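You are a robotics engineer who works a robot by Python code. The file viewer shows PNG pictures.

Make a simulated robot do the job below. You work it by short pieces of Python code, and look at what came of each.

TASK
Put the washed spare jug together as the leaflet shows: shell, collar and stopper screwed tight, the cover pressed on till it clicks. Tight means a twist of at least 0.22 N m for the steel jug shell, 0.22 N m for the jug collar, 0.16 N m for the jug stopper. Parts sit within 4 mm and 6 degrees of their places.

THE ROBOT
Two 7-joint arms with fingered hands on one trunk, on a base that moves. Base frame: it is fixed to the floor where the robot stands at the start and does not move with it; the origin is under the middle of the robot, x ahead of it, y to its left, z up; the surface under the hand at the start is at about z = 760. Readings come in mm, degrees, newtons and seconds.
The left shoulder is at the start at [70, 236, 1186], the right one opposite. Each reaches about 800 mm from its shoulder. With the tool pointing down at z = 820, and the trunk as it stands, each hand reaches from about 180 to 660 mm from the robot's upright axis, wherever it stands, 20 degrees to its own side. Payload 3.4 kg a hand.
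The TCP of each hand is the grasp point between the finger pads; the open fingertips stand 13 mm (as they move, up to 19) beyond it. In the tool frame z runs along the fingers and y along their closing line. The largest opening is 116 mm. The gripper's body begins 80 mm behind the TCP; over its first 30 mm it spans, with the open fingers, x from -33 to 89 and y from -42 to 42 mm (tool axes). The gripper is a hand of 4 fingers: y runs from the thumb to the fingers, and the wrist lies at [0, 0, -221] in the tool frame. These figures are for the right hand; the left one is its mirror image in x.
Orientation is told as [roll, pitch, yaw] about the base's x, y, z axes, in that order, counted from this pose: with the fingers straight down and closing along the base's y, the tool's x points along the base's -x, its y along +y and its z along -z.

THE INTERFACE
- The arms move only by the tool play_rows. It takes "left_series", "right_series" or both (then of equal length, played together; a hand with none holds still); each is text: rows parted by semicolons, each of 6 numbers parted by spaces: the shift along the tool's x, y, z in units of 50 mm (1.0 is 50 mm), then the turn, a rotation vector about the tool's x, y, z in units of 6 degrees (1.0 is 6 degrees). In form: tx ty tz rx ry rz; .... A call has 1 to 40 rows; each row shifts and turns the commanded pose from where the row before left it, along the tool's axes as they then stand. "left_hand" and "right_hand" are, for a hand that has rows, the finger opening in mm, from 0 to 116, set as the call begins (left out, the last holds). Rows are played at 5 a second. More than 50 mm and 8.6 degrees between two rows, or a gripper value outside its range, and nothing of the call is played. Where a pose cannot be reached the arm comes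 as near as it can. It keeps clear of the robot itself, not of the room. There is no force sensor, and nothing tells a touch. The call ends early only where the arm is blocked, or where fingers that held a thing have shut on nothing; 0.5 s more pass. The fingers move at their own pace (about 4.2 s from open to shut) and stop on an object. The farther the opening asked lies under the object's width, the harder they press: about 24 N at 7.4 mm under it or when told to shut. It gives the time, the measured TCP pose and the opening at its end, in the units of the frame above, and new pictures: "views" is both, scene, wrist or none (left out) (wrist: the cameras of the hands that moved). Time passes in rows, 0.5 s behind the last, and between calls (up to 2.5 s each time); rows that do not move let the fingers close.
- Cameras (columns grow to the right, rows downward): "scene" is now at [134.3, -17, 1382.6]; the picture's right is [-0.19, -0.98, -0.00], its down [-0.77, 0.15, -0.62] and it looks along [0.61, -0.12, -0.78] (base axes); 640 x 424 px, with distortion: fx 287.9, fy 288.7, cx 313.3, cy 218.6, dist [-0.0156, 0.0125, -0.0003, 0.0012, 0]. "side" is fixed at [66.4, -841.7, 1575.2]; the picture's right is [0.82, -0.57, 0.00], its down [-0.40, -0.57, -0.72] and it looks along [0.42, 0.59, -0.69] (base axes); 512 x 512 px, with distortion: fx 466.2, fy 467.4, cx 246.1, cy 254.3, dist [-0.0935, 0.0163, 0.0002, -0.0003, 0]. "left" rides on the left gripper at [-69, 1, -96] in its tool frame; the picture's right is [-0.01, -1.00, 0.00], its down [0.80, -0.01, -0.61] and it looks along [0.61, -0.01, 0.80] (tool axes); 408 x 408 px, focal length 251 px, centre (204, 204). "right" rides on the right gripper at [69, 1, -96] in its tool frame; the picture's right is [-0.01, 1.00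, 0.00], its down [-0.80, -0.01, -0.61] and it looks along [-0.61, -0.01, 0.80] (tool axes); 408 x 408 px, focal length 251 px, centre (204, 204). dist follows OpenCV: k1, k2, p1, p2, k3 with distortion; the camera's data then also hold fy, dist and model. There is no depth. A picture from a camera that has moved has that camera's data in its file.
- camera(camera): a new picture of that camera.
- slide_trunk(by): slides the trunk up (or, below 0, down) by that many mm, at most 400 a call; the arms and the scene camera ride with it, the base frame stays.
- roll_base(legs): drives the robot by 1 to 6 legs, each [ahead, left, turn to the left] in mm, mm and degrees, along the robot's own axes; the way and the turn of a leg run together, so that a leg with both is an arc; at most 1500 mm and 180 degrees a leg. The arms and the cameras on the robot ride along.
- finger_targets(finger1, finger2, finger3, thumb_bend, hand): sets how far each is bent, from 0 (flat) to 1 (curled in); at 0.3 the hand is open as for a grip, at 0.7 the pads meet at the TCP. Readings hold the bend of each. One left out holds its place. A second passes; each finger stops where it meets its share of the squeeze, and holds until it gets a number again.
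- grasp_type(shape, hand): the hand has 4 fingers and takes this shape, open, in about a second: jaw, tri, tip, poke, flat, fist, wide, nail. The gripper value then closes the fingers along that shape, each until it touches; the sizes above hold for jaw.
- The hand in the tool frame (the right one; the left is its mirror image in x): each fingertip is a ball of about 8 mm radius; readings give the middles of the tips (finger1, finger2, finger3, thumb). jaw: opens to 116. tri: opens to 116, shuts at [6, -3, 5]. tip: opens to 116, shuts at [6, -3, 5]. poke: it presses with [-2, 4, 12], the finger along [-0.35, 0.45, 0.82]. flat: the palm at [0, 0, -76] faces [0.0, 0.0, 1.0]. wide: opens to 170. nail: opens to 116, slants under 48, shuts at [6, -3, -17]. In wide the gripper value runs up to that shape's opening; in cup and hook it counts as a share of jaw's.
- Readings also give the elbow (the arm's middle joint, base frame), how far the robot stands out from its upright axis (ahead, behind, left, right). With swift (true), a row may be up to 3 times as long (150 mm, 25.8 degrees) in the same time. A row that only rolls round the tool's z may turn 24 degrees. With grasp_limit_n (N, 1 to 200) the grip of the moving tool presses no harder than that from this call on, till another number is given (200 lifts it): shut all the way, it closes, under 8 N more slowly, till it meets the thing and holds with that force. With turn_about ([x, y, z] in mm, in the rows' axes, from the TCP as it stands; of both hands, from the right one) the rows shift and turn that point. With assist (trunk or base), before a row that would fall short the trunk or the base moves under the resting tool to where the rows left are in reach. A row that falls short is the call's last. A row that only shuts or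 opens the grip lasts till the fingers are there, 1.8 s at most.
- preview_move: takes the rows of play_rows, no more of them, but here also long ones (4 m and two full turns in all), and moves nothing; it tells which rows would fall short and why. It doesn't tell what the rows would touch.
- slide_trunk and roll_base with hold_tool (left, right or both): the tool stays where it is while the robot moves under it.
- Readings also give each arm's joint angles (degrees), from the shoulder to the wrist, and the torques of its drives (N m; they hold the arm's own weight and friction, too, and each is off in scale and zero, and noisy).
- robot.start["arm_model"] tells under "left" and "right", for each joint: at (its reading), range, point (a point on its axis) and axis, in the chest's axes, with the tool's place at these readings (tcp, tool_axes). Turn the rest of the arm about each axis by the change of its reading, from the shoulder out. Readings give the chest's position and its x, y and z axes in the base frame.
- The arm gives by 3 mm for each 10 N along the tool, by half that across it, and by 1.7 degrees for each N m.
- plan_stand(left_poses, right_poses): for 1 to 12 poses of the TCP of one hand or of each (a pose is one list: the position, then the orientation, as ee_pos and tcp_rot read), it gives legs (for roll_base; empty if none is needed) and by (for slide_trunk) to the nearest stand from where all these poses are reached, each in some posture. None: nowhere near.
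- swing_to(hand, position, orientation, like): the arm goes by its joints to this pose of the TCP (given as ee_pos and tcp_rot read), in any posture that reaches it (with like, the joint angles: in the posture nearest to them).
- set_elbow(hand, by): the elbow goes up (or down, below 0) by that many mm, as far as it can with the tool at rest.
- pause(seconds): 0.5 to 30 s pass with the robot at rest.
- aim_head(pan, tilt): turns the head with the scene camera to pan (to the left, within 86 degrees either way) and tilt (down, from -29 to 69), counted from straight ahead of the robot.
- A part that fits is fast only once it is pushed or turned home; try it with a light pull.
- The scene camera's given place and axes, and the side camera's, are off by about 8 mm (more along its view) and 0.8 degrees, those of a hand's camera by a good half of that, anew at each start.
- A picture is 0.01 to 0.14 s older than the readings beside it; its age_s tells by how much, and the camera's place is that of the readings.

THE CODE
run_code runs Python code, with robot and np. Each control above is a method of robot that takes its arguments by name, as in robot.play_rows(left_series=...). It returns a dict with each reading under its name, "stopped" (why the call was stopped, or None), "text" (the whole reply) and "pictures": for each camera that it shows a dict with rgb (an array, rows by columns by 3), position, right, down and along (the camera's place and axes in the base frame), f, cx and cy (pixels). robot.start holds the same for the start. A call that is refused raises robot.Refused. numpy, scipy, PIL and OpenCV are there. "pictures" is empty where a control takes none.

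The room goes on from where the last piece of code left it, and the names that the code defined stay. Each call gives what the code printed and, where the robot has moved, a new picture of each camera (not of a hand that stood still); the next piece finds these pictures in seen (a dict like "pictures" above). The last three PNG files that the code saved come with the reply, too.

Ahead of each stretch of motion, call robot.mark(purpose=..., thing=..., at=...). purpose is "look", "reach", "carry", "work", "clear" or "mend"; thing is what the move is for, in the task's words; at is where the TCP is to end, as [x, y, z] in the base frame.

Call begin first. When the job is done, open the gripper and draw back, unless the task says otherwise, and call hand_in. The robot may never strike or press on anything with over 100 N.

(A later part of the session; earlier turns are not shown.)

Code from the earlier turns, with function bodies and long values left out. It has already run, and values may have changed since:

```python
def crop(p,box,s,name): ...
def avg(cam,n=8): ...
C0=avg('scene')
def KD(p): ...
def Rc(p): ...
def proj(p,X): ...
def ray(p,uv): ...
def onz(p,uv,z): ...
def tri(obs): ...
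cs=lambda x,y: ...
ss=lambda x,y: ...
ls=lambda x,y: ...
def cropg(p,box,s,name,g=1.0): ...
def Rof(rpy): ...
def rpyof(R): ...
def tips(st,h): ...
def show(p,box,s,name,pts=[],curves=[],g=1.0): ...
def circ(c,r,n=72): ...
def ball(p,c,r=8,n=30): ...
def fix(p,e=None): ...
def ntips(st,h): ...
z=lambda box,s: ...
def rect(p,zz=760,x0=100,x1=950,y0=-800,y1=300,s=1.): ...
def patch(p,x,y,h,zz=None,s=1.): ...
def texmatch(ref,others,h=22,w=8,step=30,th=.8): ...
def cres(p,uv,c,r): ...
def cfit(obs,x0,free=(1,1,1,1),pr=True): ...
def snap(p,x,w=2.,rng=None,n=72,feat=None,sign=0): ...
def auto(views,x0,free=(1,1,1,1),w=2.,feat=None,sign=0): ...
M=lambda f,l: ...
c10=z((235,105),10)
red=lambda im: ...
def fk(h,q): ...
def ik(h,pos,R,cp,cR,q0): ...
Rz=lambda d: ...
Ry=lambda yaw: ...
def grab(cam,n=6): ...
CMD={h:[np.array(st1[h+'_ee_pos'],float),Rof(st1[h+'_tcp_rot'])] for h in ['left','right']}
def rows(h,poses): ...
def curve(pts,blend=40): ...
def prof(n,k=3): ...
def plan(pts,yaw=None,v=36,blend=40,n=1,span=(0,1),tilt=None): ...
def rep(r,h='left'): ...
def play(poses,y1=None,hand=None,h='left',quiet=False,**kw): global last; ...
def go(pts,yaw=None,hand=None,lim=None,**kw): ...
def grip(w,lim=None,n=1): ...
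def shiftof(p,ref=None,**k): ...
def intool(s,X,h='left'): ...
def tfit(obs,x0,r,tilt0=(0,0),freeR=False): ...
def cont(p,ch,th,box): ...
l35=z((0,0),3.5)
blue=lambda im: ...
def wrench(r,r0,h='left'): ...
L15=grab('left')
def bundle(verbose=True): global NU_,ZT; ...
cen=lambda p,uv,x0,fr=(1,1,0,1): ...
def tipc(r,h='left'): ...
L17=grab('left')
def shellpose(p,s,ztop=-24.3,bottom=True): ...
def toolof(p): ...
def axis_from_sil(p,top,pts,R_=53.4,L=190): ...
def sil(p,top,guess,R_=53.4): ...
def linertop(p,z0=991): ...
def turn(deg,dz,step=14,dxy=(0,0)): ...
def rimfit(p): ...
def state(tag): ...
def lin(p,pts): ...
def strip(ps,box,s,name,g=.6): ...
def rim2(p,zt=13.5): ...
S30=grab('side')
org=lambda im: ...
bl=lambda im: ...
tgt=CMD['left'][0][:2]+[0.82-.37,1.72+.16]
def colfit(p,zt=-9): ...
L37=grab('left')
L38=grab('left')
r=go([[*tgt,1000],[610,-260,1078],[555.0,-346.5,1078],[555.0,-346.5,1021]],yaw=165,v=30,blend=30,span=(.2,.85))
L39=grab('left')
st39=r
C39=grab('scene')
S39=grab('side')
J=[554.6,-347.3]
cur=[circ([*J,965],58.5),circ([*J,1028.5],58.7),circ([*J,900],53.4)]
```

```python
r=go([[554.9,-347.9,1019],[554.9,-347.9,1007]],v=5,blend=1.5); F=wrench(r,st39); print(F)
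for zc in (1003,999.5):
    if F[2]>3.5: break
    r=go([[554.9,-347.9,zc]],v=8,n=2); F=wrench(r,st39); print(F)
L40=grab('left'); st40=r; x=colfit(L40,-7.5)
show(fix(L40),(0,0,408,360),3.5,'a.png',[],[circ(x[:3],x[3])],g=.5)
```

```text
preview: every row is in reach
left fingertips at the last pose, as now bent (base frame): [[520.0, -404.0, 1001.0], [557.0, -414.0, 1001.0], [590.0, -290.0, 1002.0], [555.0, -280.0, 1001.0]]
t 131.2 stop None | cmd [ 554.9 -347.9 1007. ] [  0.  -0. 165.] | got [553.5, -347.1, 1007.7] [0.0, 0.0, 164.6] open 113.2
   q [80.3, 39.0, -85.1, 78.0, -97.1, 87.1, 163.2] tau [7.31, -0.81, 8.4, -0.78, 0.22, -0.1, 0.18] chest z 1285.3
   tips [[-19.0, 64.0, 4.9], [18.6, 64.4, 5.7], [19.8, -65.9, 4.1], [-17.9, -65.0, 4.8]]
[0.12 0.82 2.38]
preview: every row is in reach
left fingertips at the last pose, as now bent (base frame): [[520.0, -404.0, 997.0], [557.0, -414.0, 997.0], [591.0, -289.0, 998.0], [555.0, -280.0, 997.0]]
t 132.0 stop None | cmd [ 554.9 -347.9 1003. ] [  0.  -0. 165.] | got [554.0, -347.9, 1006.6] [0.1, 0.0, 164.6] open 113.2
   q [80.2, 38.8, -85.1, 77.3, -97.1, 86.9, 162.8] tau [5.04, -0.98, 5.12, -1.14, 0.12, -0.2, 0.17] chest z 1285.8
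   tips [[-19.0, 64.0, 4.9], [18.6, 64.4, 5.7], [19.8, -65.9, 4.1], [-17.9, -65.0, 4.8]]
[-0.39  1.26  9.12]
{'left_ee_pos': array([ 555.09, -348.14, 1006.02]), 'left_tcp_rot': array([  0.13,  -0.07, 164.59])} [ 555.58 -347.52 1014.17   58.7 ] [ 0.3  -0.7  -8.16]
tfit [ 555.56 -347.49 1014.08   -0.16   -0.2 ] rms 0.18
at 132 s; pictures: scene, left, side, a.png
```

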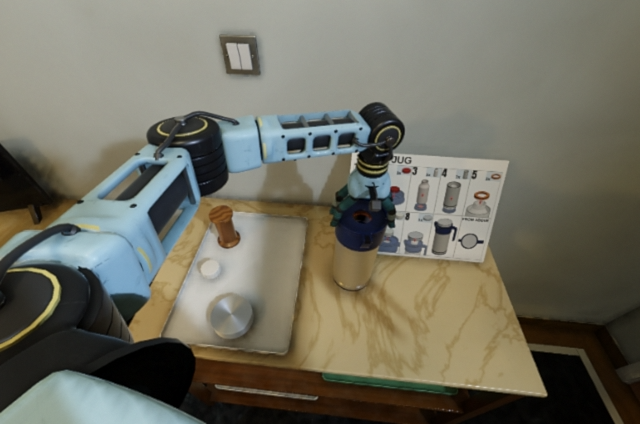

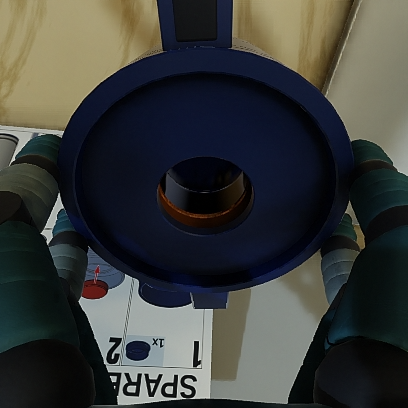

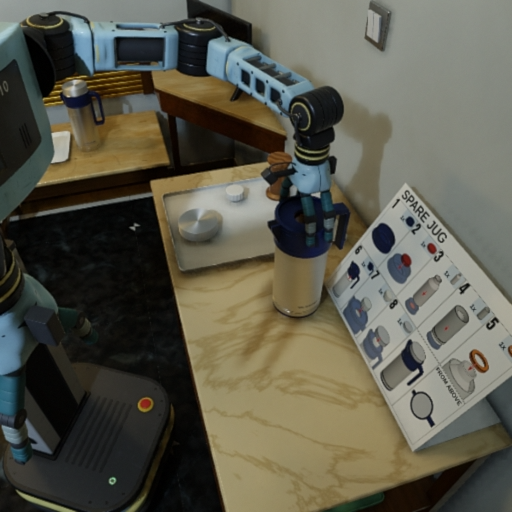

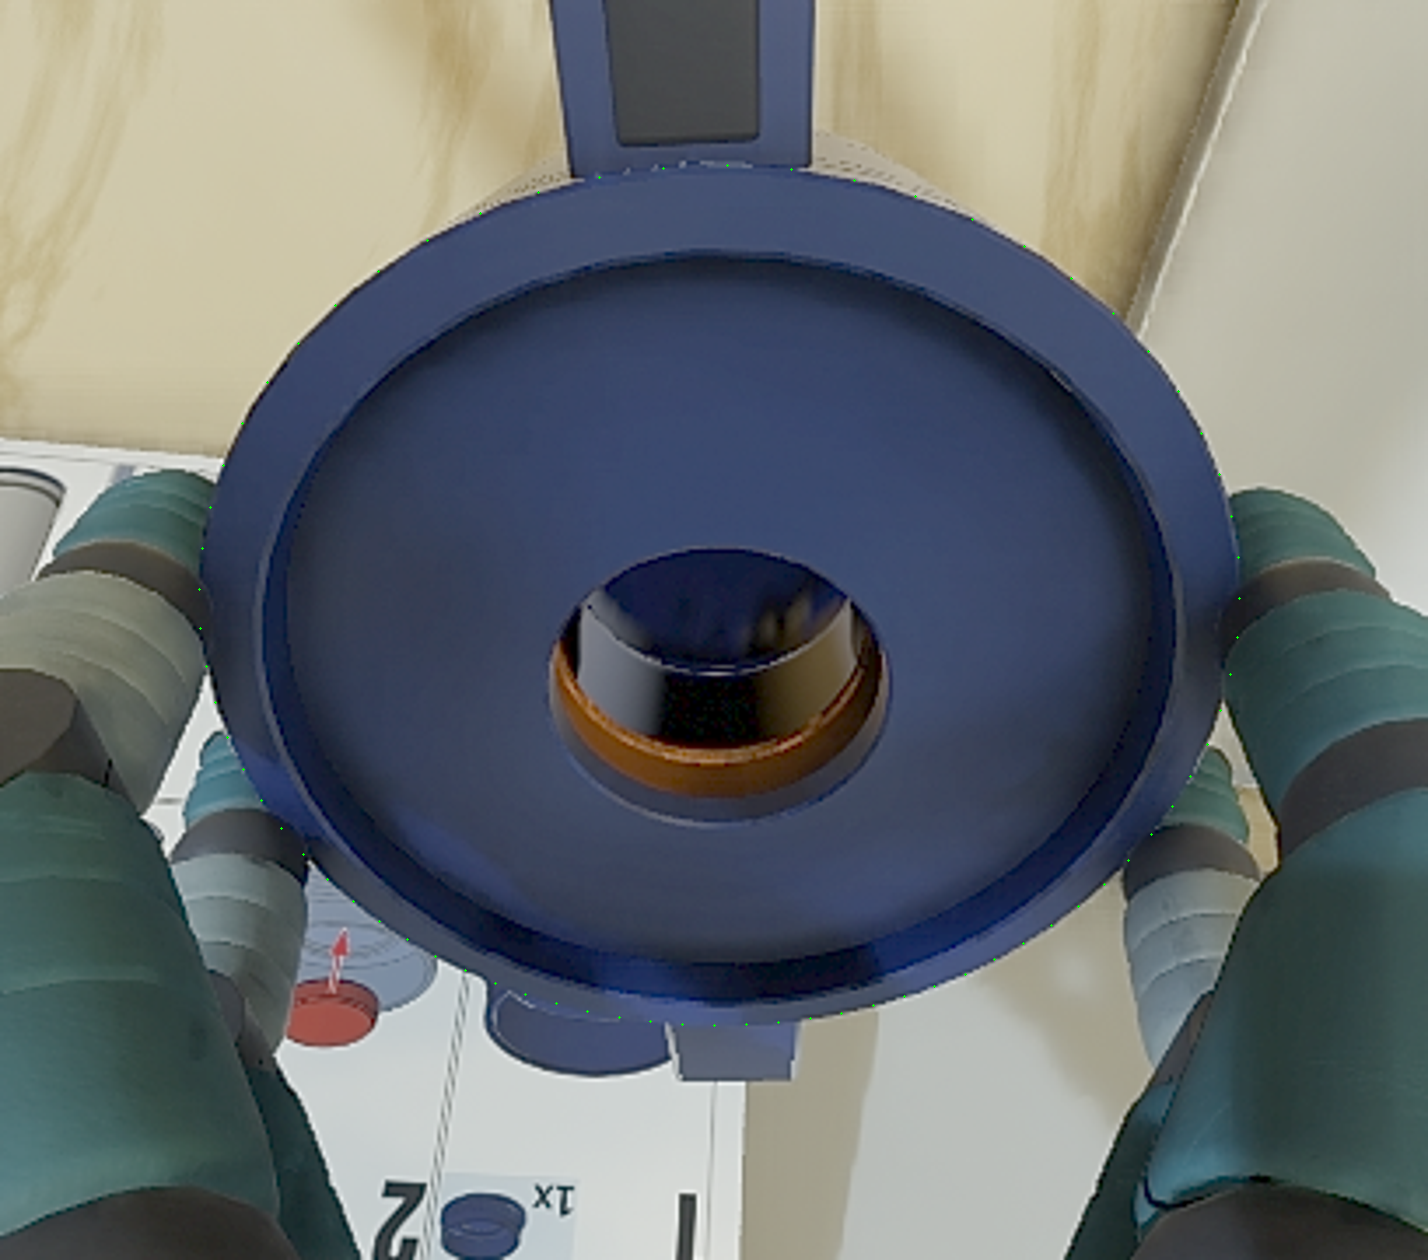

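```python
robot.mark(purpose='work',thing='jug collar',at=[554.8,-347.6,1000])
r=turn(240,-3.0,step=16); print(wrench(r,st39))
if r['left_joint torques'][6]>0.03:
    r=turn(89,-1.3,step=14); print(wrench(r,st39))
L41=grab('left'); st41=r; x=colfit(L41,-8); S41=grab('side')
show(fix(L41),(0,0,408,360),3.5,'a.png',[],[circ(x[:3],x[3])],g=.5)
strip([S39,S41],(262,190,352,325),7,'b.png')
```

```text
t 135.9 stop None | cmd [ 554.9 -347.9 1000. ] [ -0.  -0. -75.] | got [554.2, -347.9, 1004.1] [-0.1, -0.4, -75.2] open 113.3
   q [82.5, 39.0, -89.3, 77.6, -94.9, 84.3, -76.6] tau [4.38, -1.3, 4.42, -0.86, 0.47, -0.02, 0.13] chest z 1286.6
   tips [[-19.0, 64.0, 4.9], [19.5, 65.3, 5.6], [19.8, -65.9, 4.1], [-18.2, -64.3, 5.8]]
[1.03 0.48 9.97]
t 138.1 stop None | cmd [ 554.9 -347.9  998.7] [   0.   -0. -164.] | got [554.5, -347.0, 1002.8] [0.0, 0.1, -164.2] open 113.3
   q [84.4, 38.6, -92.3, 76.9, -93.0, 83.3, -165.7] tau [4.59, -1.39, 4.91, -1.58, 0.12, -0.3, 0.15] chest z 1284.9
   tips [[-19.0, 64.0, 4.9], [19.5, 65.3, 5.6], [19.8, -65.9, 4.1], [-18.0, -65.3, 4.9]]
[-0.57  1.75 10.3 ]
{'left_ee_pos': array([ 554.89, -346.91, 1002.68]), 'left_tcp_rot': array([  -0.02,   -0.02, -164.07])} [ 555.13 -346.55 1010.99   58.7 ] [ 0.33 -0.29 -8.31]
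tfit [ 555.11 -346.54 1010.85    0.04   -0.2 ] rms 0.25
at 138 s; pictures: scene, left, side, a.png, b.png
```

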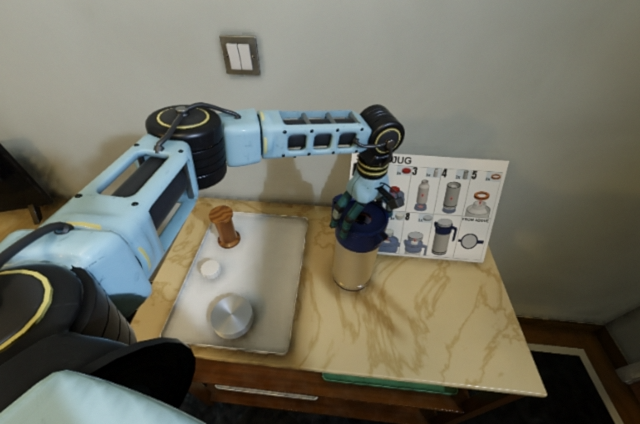

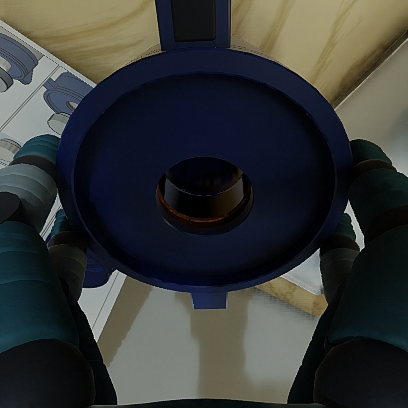

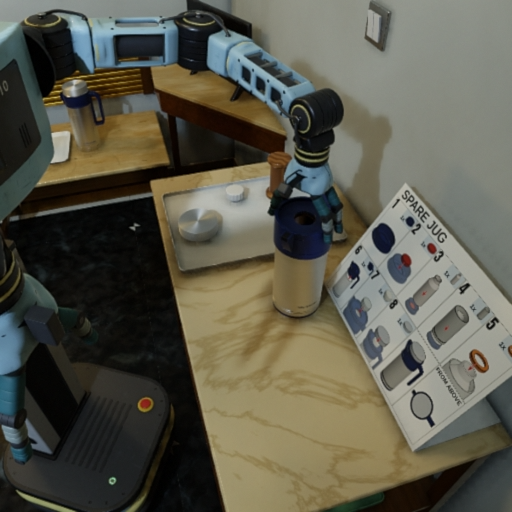

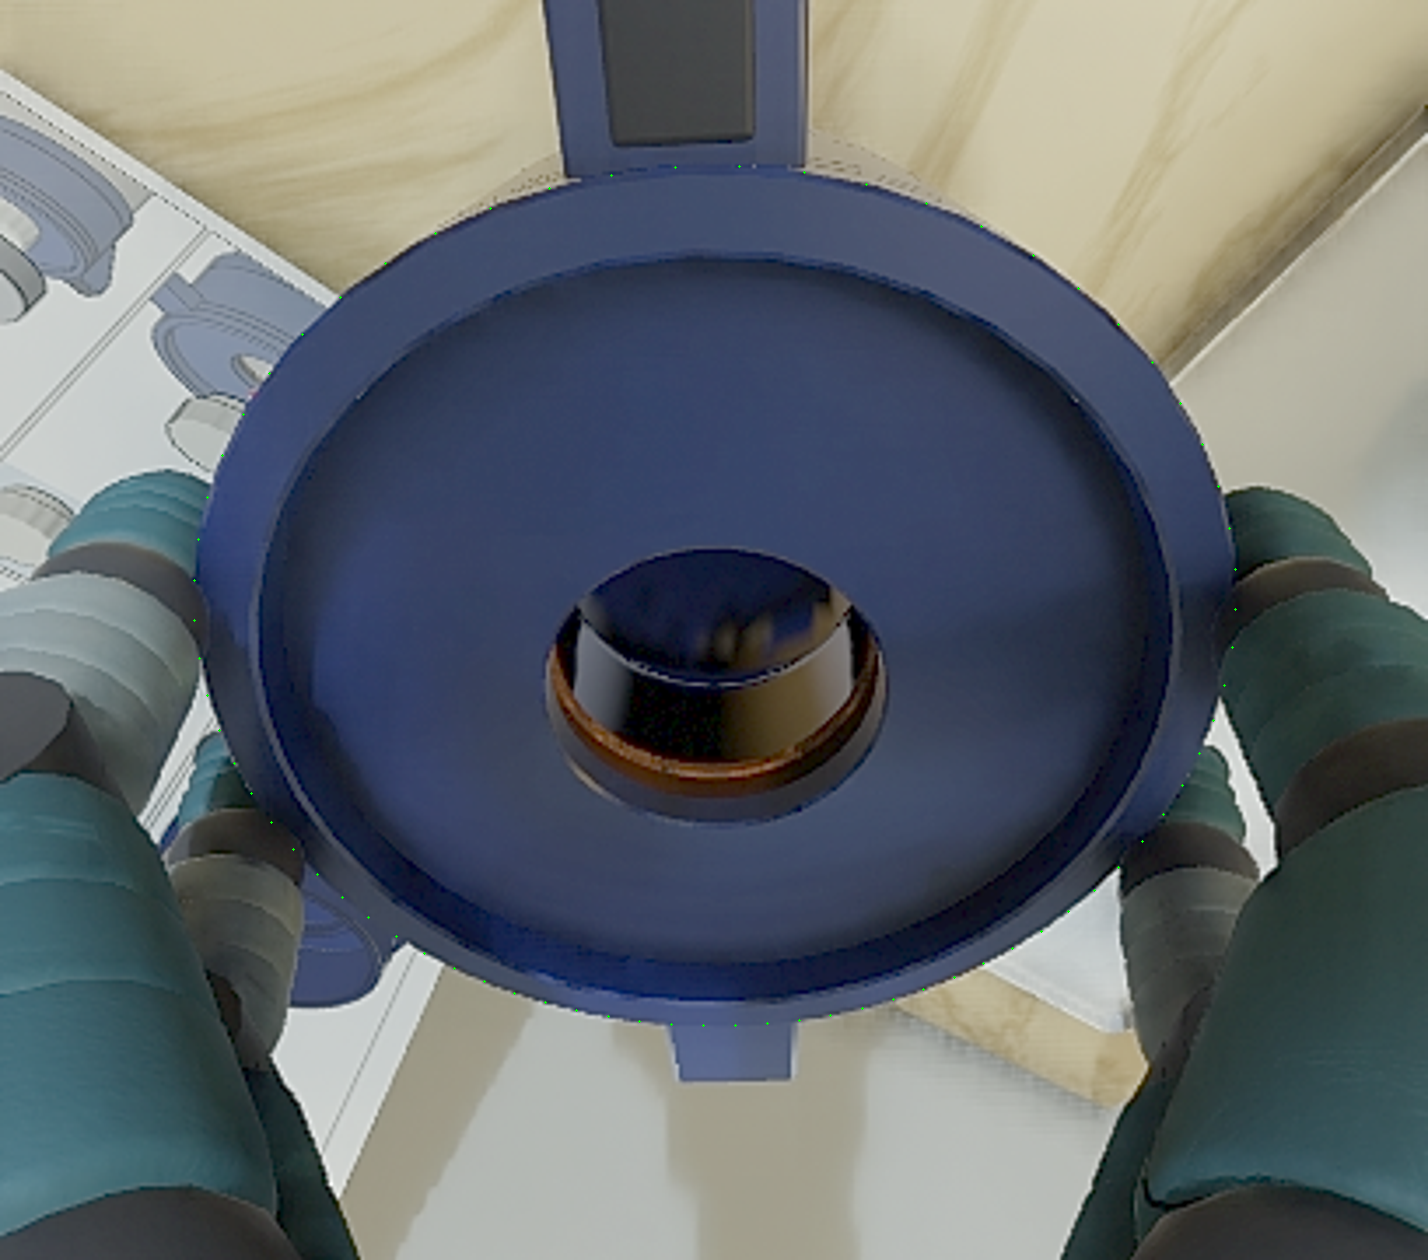

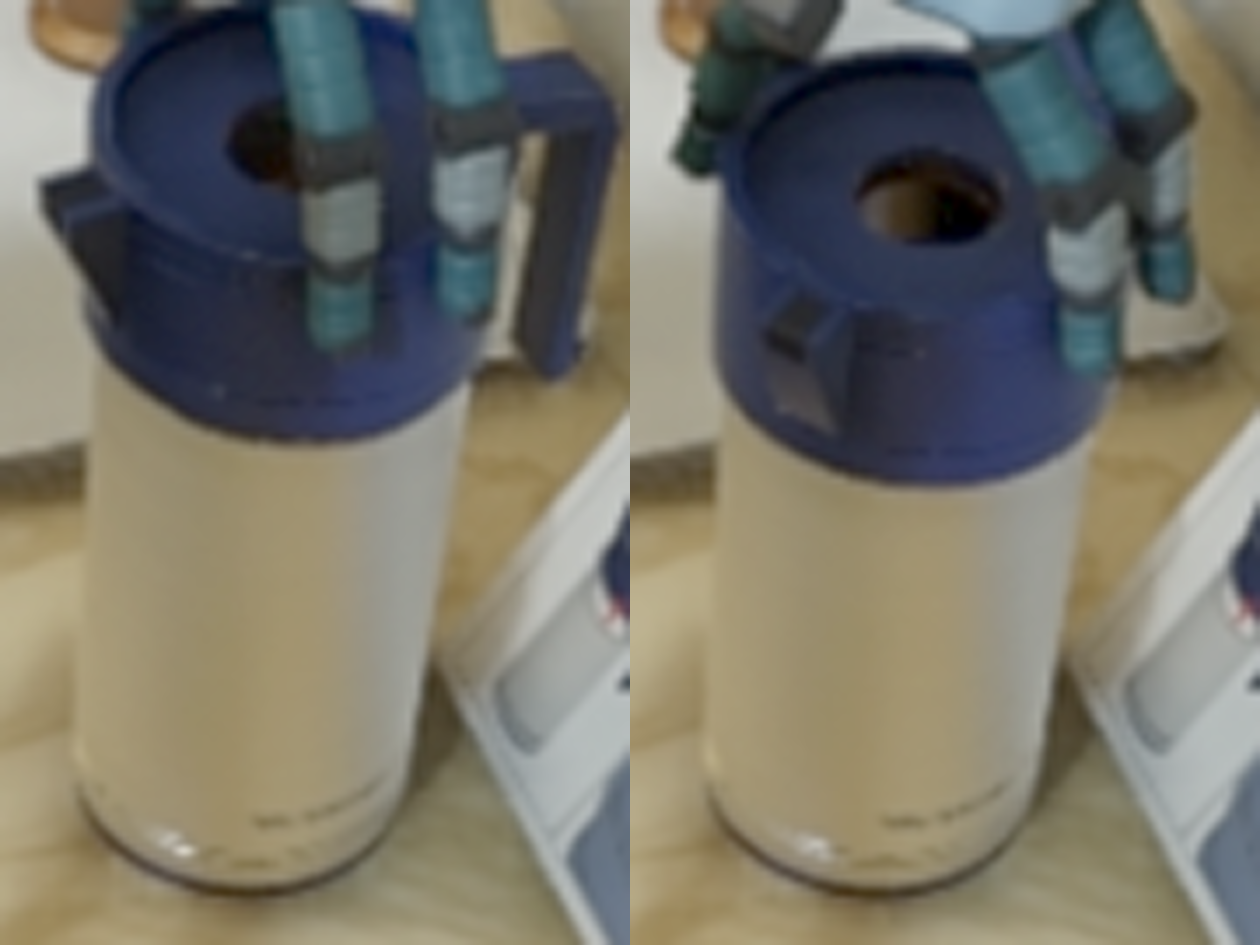

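```python
R0_=CMD['left'][1]; xy=[555.0,-347.6]
r=play([(np.array([*xy,zz]),R0_) for zz in (1001.,1002.5,1003.,1003.5)],None,138,quiet=True)
assert r['left_opening']>128
poses=[(np.array([*xy,zz]),R0_) for zz in (1012.,1022.,1028.)]+[(np.array([*xy,1028.]),Rz(329*f)@R0_) for f in prof(16,2)]+[(np.array([*xy,zz]),Rz(329)@R0_) for zz in (1024.,1015.,1007.,1002.)]
r=play(poses,165,quiet=True); stf=r
L42=grab('left'); x=colfit(L42,-9)
show(fix(L42),(0,0,408,360),3.5,'a.png',[],[circ(x[:3],x[3])],g=.5)
```

```text
t 139.5 stop None | cmd [ 555.  -347.6 1003.5] [   0.   -0. -164.] | got [555.3, -347.1, 1003.6] [0.1, 0.1, -164.3] open 141.5
   q [84.5, 39.1, -92.3, 77.8, -93.1, 83.3, -165.4] tau [7.62, -1.07, 8.73, -1.27, 0.14, -0.08, 0.18] chest z 1284.0
   tips [[-18.6, 76.9, -2.1], [18.9, 76.9, -1.7], [18.5, -78.8, -2.8], [-18.1, -76.3, -2.1]]
t 144.6 stop None | cmd [ 555.  -347.6 1002. ] [  0.  -0. 165.] | got [555.1, -347.0, 1000.3] [0.0, -0.2, 164.9] open 141.6
   q [80.8, 39.1, -87.2, 77.6, -96.3, 85.4, 163.2] tau [7.51, -0.27, 8.81, -1.07, 0.05, -0.07, 0.17] chest z 1286.4
   tips [[-18.6, 76.9, -2.1], [18.9, 76.9, -1.7], [18.5, -78.8, -2.8], [-18.1, -76.3, -2.1]]
{'left_ee_pos': array([ 556.43, -346.56, 1001.42]), 'left_tcp_rot': array([  0.21,  -0.14, 164.9 ])} [ 555.45 -347.45 1011.75   58.7 ] [ -0.74   1.15 -10.33]
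tfit [ 555.38 -347.48 1011.52    0.03   -0.48] rms 0.5
at 145 s; pictures: scene, left, side, a.png
```

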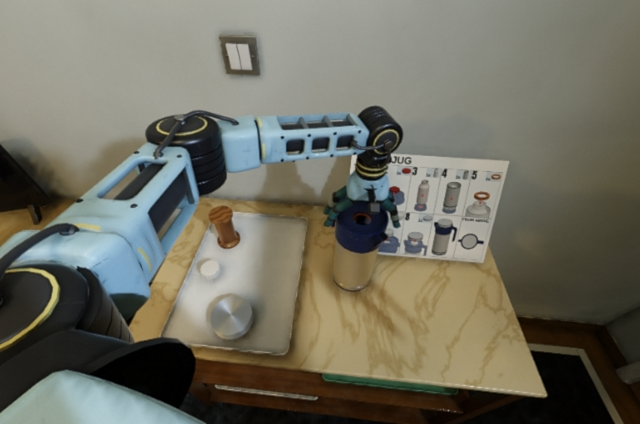

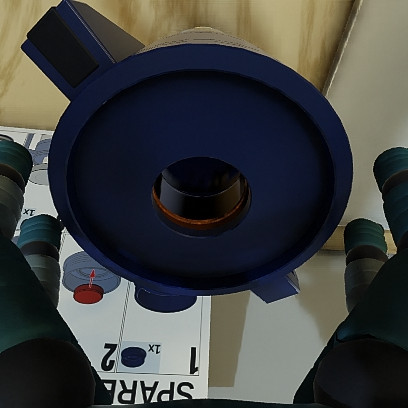

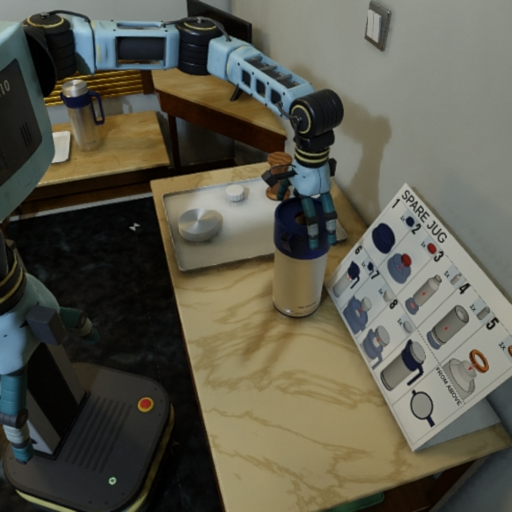

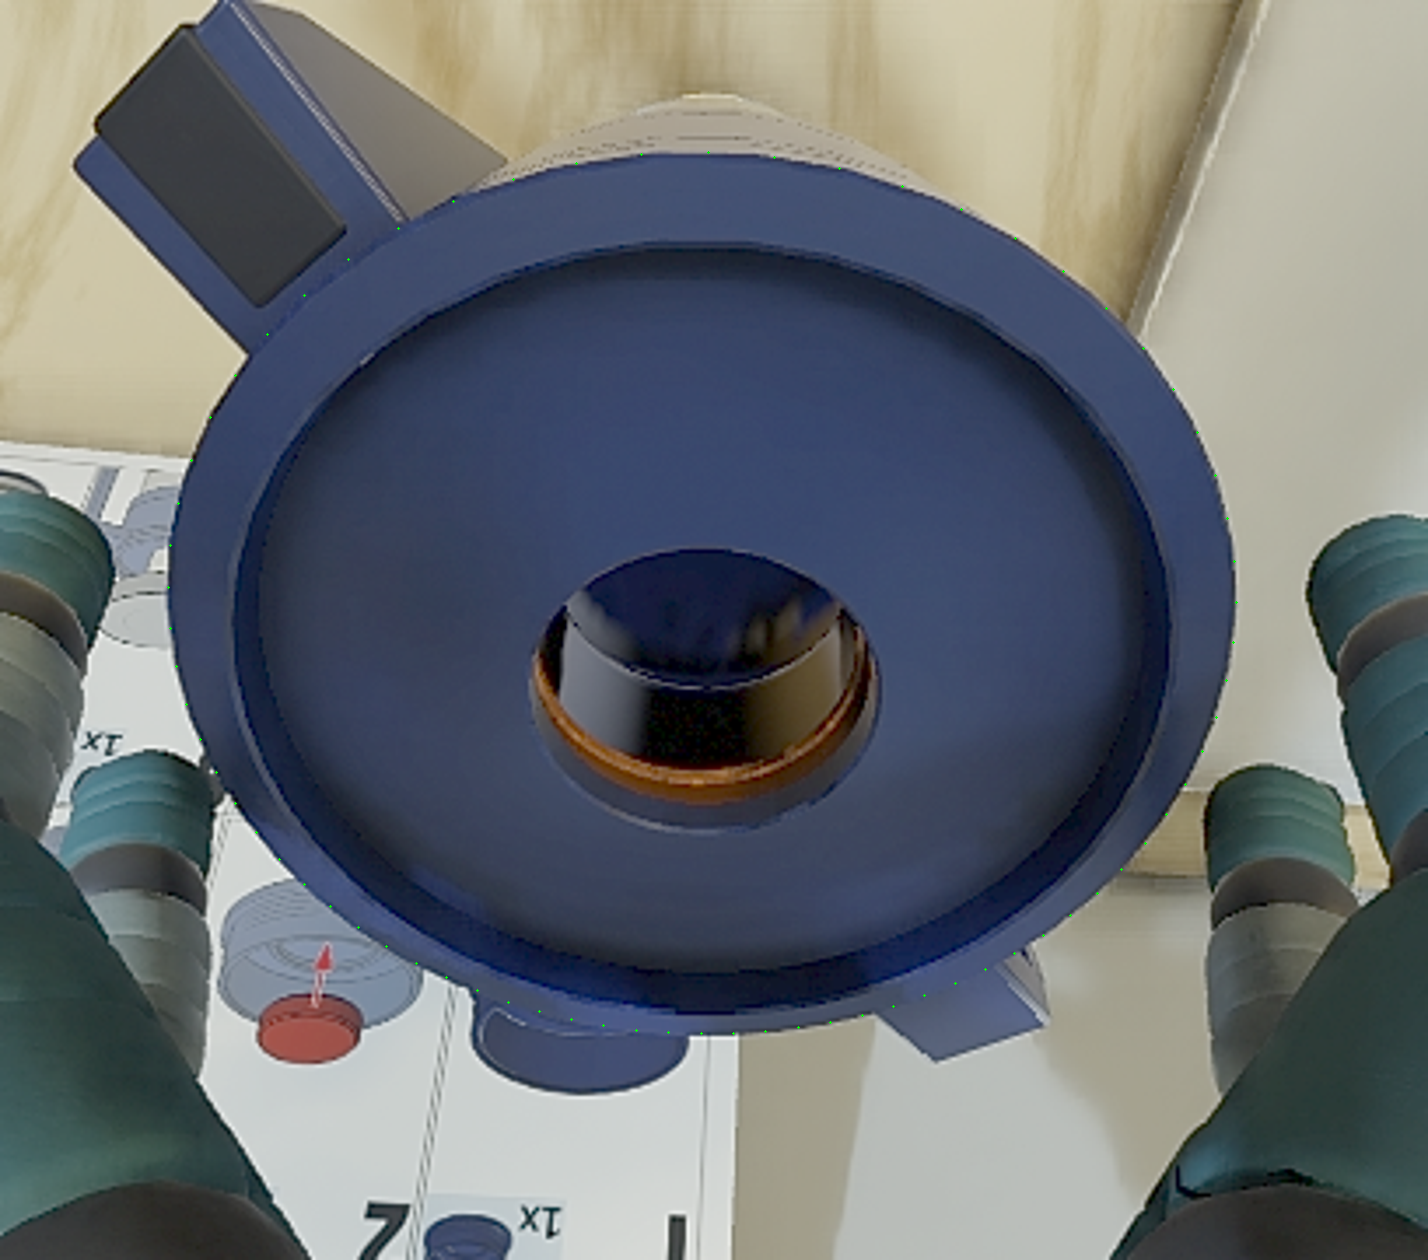

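```python
R0_=CMD['left'][1]; xy=[554.1,-348.4]
r=play([(np.array([*xy,1002.]),R0_)]*5,None,0,quiet=True)
assert r['left_opening']<117
p1=np.array([*xy,997.5]); poses=[(p1,R0_)]+[(p1+[0,0,-3*f],Rz(-190*f)@R0_) for f in prof(14,2)]
r=play(poses,-25,quiet=True); print(wrench(r,stf))
Ss=[grab('side')]
for d in (25,20,20,20,25,25):
    if r['left_joint torques'][6]<-0.1: break
    r=turn(d,-.45,step=8); print(wrench(r,stf)); Ss.append(grab('side'))
L43=grab('left'); st43=r; x=colfit(L43,-10.5)
show(fix(L43),(0,0,408,360),3,'a.png',[],[circ(x[:3],x[3])],g=.5)
strip([S41]+Ss[-3:],(262,190,342,325),5,'b.png')
```

```text
t 146.1 stop None | cmd [ 554.1 -348.4 1002. ] [  0.  -0. 165.] | got [554.9, -348.3, 1002.0] [0.0, -0.1, 164.9] open 116.7
   q [80.9, 39.0, -87.2, 77.8, -96.3, 85.4, 163.5] tau [7.33, -0.8, 7.53, -1.3, 0.18, 0.31, 0.23] chest z 1286.4
   tips [[-19.3, 64.7, 5.1], [19.6, 65.5, 6.1], [19.2, -67.2, 4.0], [-18.3, -67.8, 4.5]]
t 149.7 stop None | cmd [ 554.1 -348.4  994.5] [ -0.  -0. -25.] | got [555.1, -347.5, 999.3] [0.0, -0.2, -25.0] open 116.7
   q [83.6, 38.6, -91.9, 77.1, -93.7, 82.9, -26.5] tau [4.13, -1.71, 3.92, -0.36, 0.53, -0.39, 0.05] chest z 1285.8
   tips [[-19.3, 64.7, 5.1], [19.5, 65.8, 4.3], [19.2, -67.2, 4.0], [-18.5, -66.9, 4.2]]
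[1.92 1.36 9.79]
t 151.0 stop None | cmd [ 554.1  -348.4   994.05] [ -0.  -0. -50.] | got [555.8, -347.5, 999.3] [0.0, -0.4, -49.3] open 116.7
   q [83.6, 38.7, -92.0, 77.2, -93.9, 82.6, -50.6] tau [4.19, -1.21, 4.07, -0.12, 0.29, -0.2, -0.19] chest z 1285.8
   tips [[-19.1, 65.3, 5.3], [19.5, 65.8, 4.3], [19.2, -67.2, 4.0], [-18.5, -66.9, 4.2]]
[1.12 0.59 9.29]
{'left_ee_pos': array([ 553.8 , -348.7 ,  998.95]), 'left_tcp_rot': array([  0.14,  -0.45, -49.17])} [ 553.35 -348.61 1008.91   58.7 ] [ 0.28 -0.26 -9.96]
tfit [ 553.37 -348.65 1008.77    0.28    0.2 ] rms 0.37
at 151 s; pictures: scene, left, side, a.png, b.png
```

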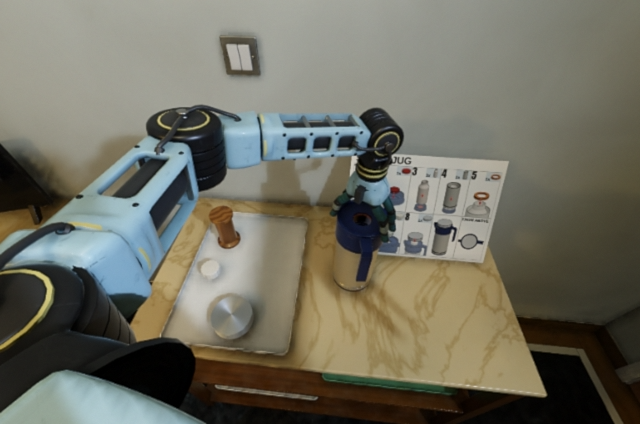

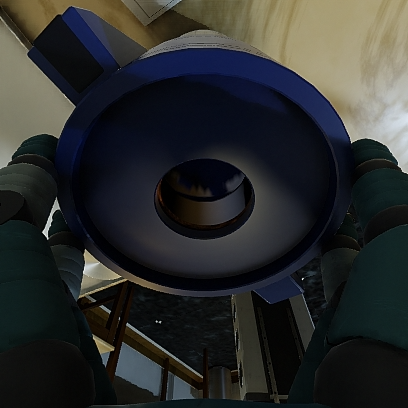

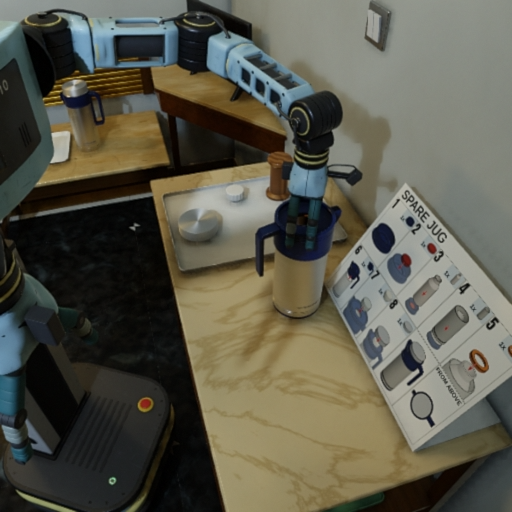

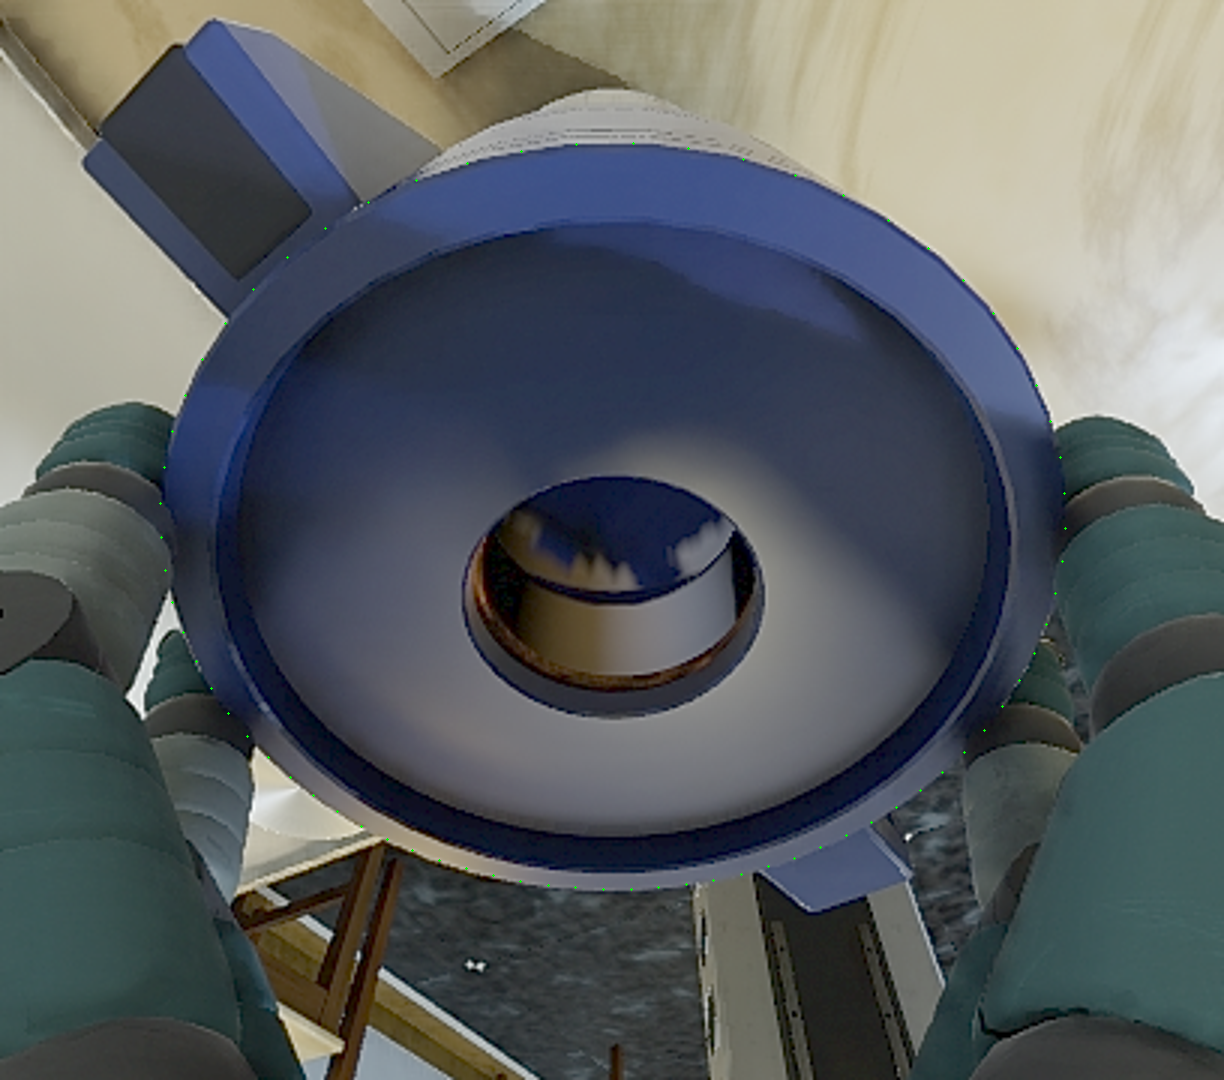

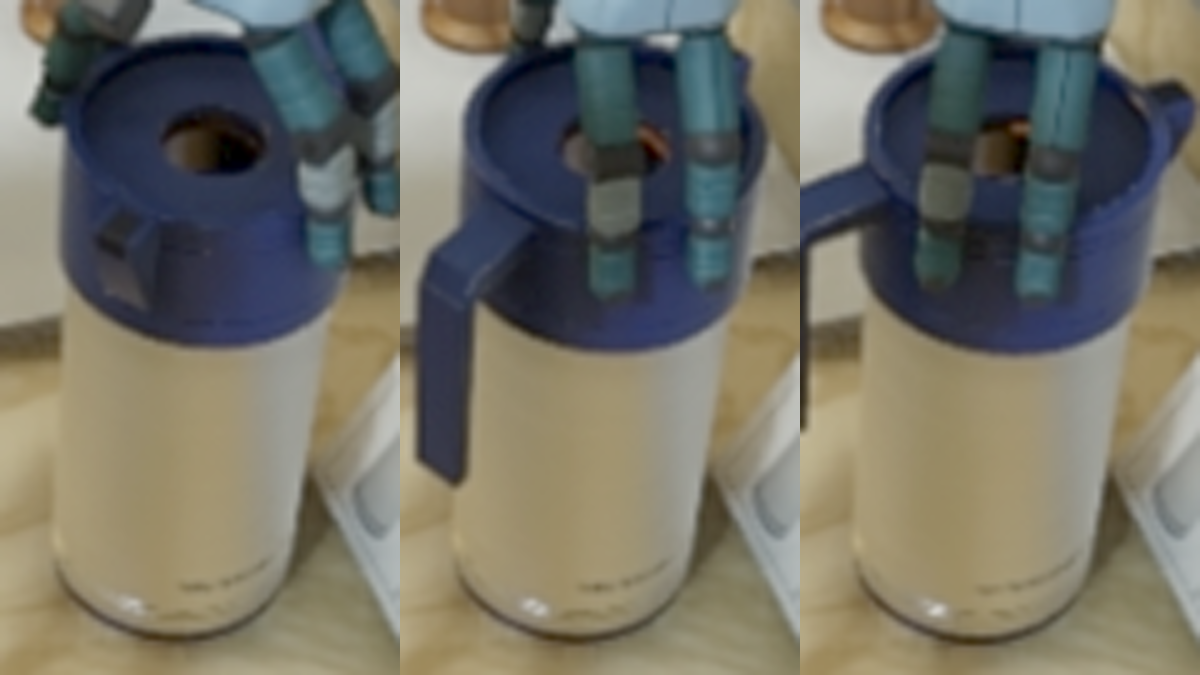

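```python
tp15=M(l35,[(1160,290),(1343,222),(1275,165),(1220,357),(1185,215),(1320,300),(1175,335),(1325,180)])
tp17=M(l35,[(1213,320),(1424,245),(1345,183),(1280,392),(1250,228),(1390,335),(1235,372),(1405,200)])
sp=cfit([(L15,tp15),(L17,tp17),(C0,M(c10,[(148,1075),(250,988),(345,1050),(240,1130),(180,1020)]))],[657,41,790,25])
cur=[circ(sp[:3],sp[3]),circ([*sp[:2],sp[2]-16],sp[3]),circ([*sp[:2],764.5],20)]
show(fix(S30),(215,170,260,215),18,'a.png',[],cur,g=.9)
robot.mark(purpose='clear',thing='jug collar',at=[554,-348,1040])
R0_=CMD['left'][1]
r=play([(np.array([*xy,zz]),R0_) for zz in (997.5,999.,999.5,1000.)],None,138,quiet=True)
assert r['left_opening']>128
robot.mark(purpose='reach',thing='jug stopper',at=[float(sp[0]),float(sp[1]),790])
tg=sp[:2]-[1.3,0]
r=go([[*xy,1060],[590,-220,1060],[*tg,900],[*tg,sp[2]+35]],yaw=70,hand=62,blend=45,span=(.12,.92),v=42)
L44=grab('left'); st44=r; S44=grab('side'); C44=grab('scene'); print(toolof(L44))
show(fix(L44),(60,30,350,280),5,'b.png',[],cur,g=1.3)
```

```text
[651.31  39.8  797.27  25.11] rms 0.63 n 21
t 152.2 stop None | cmd [ 554.1 -348.4 1000. ] [ -0.  -0. -50.] | got [554.5, -347.5, 998.3] [0.1, -0.1, -50.1] open 137.2
   q [83.7, 38.9, -92.0, 77.8, -93.8, 82.9, -51.1] tau [8.41, -0.45, 9.15, -0.97, 0.09, 0.09, 0.19] chest z 1286.1
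   tips [[-19.5, 77.2, -1.9], [19.1, 77.8, -2.3], [19.2, -76.8, -2.9], [-18.5, -77.4, -2.2]]
preview: every row is in reach
left fingertips at the last pose, as now bent (base frame): [[586.0, 84.0, 833.0], [572.0, 49.0, 833.0], [717.0, -5.0, 833.0], [730.0, 31.0, 833.0]]
t 157.3 stop None | cmd [650.01  39.8  832.27] [-0.  0. 70.] | got [650.0, 40.1, 833.5] [0.3, 0.2, 69.7] open 61.4
   q [60.7, 88.0, -103.8, 87.1, -88.3, 47.0, 27.9] tau [2.5, 2.93, 7.05, -1.82, 0.06, 0.09, 0.24] chest z 1285.8
   tips [[-19.4, 39.0, 4.6], [19.2, 38.8, 4.3], [18.7, -39.2, 5.4], [-19.0, -39.3, 3.6]]
{'left_ee_pos': array([650.5 ,  39.36, 833.17]), 'left_tcp_rot': array([ 0.28,  0.14, 69.68])}
at 157 s; pictures: scene, left, side, a.png, b.png
```

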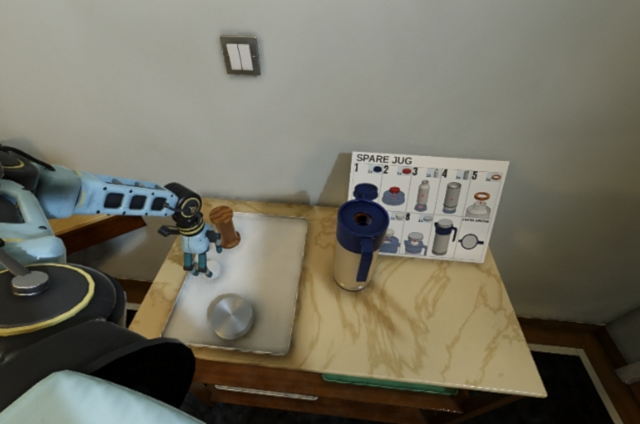

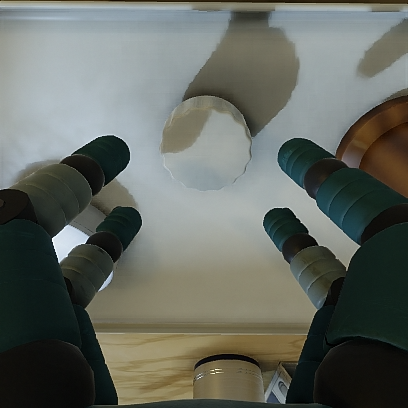

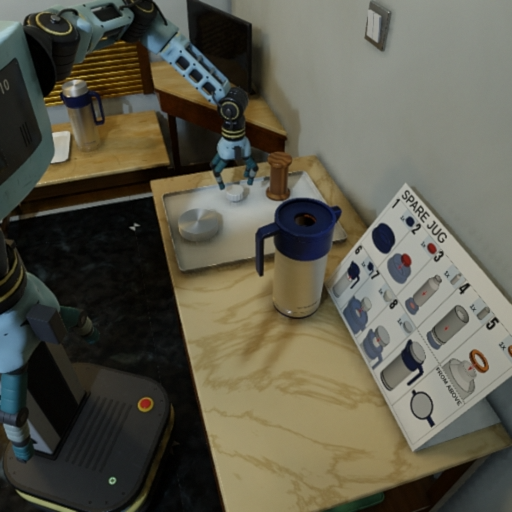

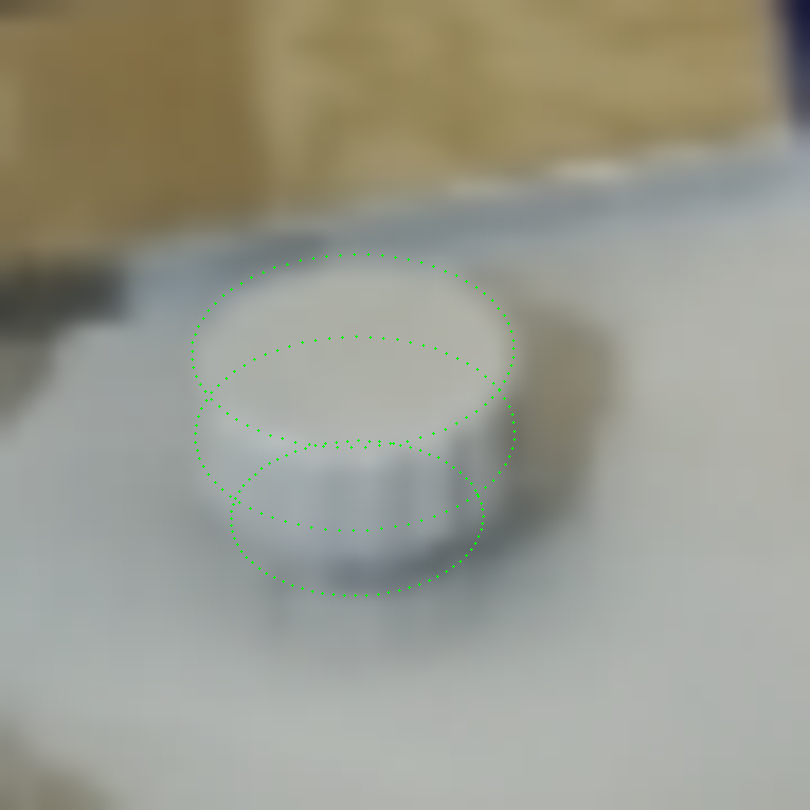

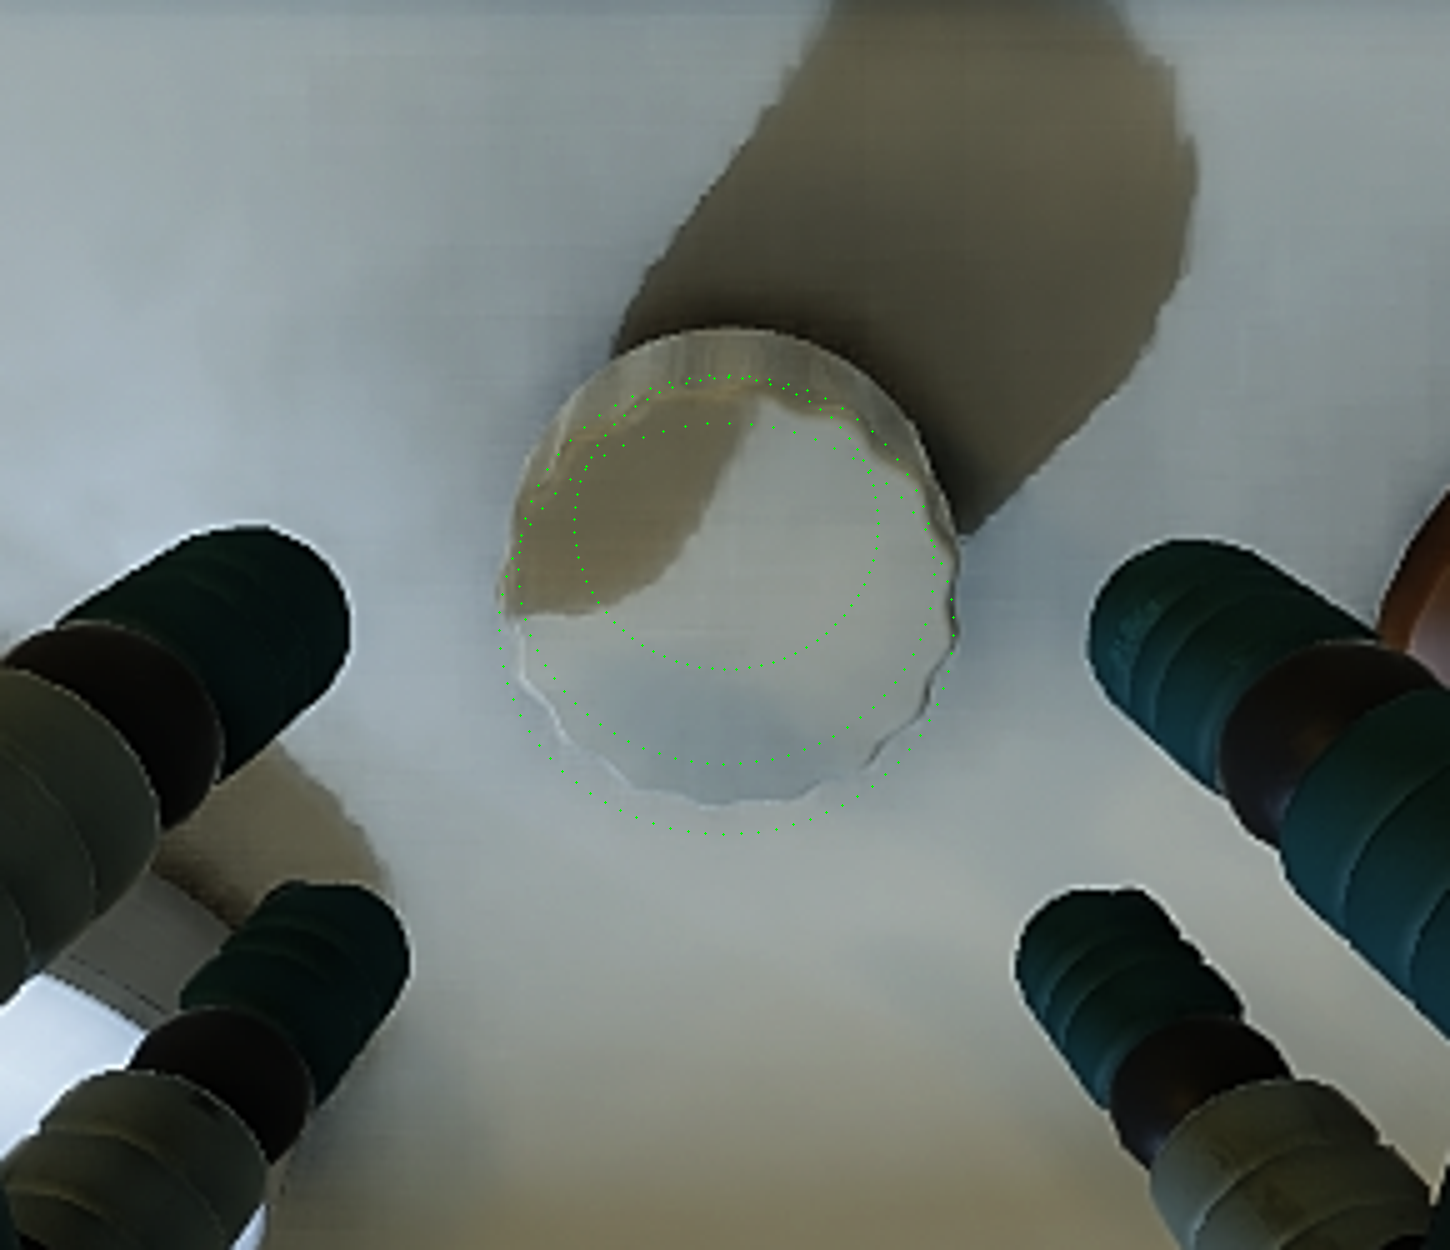

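```python
l44=z((60,30),5); s18=z((215,170),18)
tp44=M(l44,[(503,600),(955,590),(715,803),(750,393),(660,398),(845,415),(570,440),(915,480),(790,797),(868,765),(625,785),(560,742),(520,678),(928,708)])
tps=M(s18,[(195,365),(518,355),(355,262),(355,460),(250,440),(460,430),(260,285),(450,280)])
sp=cfit([(L44,tp44),(L15,tp15),(L17,tp17),(S30,tps),(C0,M(c10,[(148,1075),(250,988),(345,1050),(240,1130),(180,1020)]))],[657,41,790,25])
x=cfit([(L44,tp44)],sp,(1,1,0,1)); print(intool(toolof(L44),x[:3]))
for zz in (791,793,795): cfit([(L44,tp44)],[*sp[:2],zz,25],(1,1,0,1))
cfit([(L44,M(l44,[(730,327),(640,346),(820,347),(575,398),(890,400)]))],[*x[:2],775,25.8],(0,0,1,0))
cfit([(S30,M(s18,[(350,562),(440,545),(270,548)]))],[*sp[:2],775,25.8],(0,0,1,0))
```

```text
[652.32  41.58 793.9   25.42] rms 0.59 n 43
[652.24  41.65 793.9   25.4 ] rms 0.55 n 14
[-2.85 -1.03 39.26]
[651.78  40.3  791.    25.97] rms 0.55 n 14
[652.1   41.23 793.    25.58] rms 0.55 n 14
[652.42  42.17 795.    25.18] rms 0.55 n 14
[652.24  41.65 772.39  25.8 ] rms 0.09 n 5
[652.32  41.58 774.2   25.8 ] rms 0.05 n 3
at 157 s; pictures: none, as the robot has not moved
```

```python
tg=CMD['left'][0][:2]+[1.85,2.5]
r=go([[*tg,812],[*tg,788.6]],v=15,blend=6)
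r=grip(0)
L45=grab('left'); st45=r; print(toolof(L45),tipc(r))
cropg(L45,(60,60,350,300),5,'a.png',1.1)
```

```text
preview: every row is in reach
left fingertips at the last pose, as now bent (base frame): [[623.0, 74.0, 783.0], [610.0, 38.0, 783.0], [683.0, 11.0, 783.0], [696.0, 47.0, 784.0]]
t 158.6 stop None | cmd [651.86  42.3  788.6 ] [-0.  0. 70.] | got [652.9, 42.4, 787.7] [0.3, 0.2, 69.7] open 61.4
   q [55.6, 80.7, -105.8, 78.1, -83.5, 40.3, 24.6] tau [2.42, 3.83, 5.75, -2.32, 0.01, -0.08, 0.23] chest z 1285.8
   tips [[-19.4, 39.0, 4.6], [19.2, 38.8, 4.3], [18.7, -39.2, 5.4], [-19.0, -39.3, 3.6]]
t 160.4 stop None | cmd [651.86  42.3  788.6 ] [-0.  0. 70.] | got [653.0, 42.4, 787.7] [0.3, 0.2, 69.7] open 33.5
   q [55.6, 80.7, -105.8, 78.2, -83.7, 40.2, 24.7] tau [2.97, 4.32, 6.06, -2.25, 0.1, 0.06, 0.2] chest z 1285.8
   tips [[-17.8, 24.7, 3.6], [19.2, 24.7, 4.0], [19.1, -22.8, 3.7], [-20.3, -21.8, 2.0]]
{'left_ee_pos': array([652.85,  41.7 , 785.77]), 'left_tcp_rot': array([ 0.37,  0.06, 69.81])} [ 0.31  1.19 30.22]
at 160 s; pictures: scene, left, side, a.png
```

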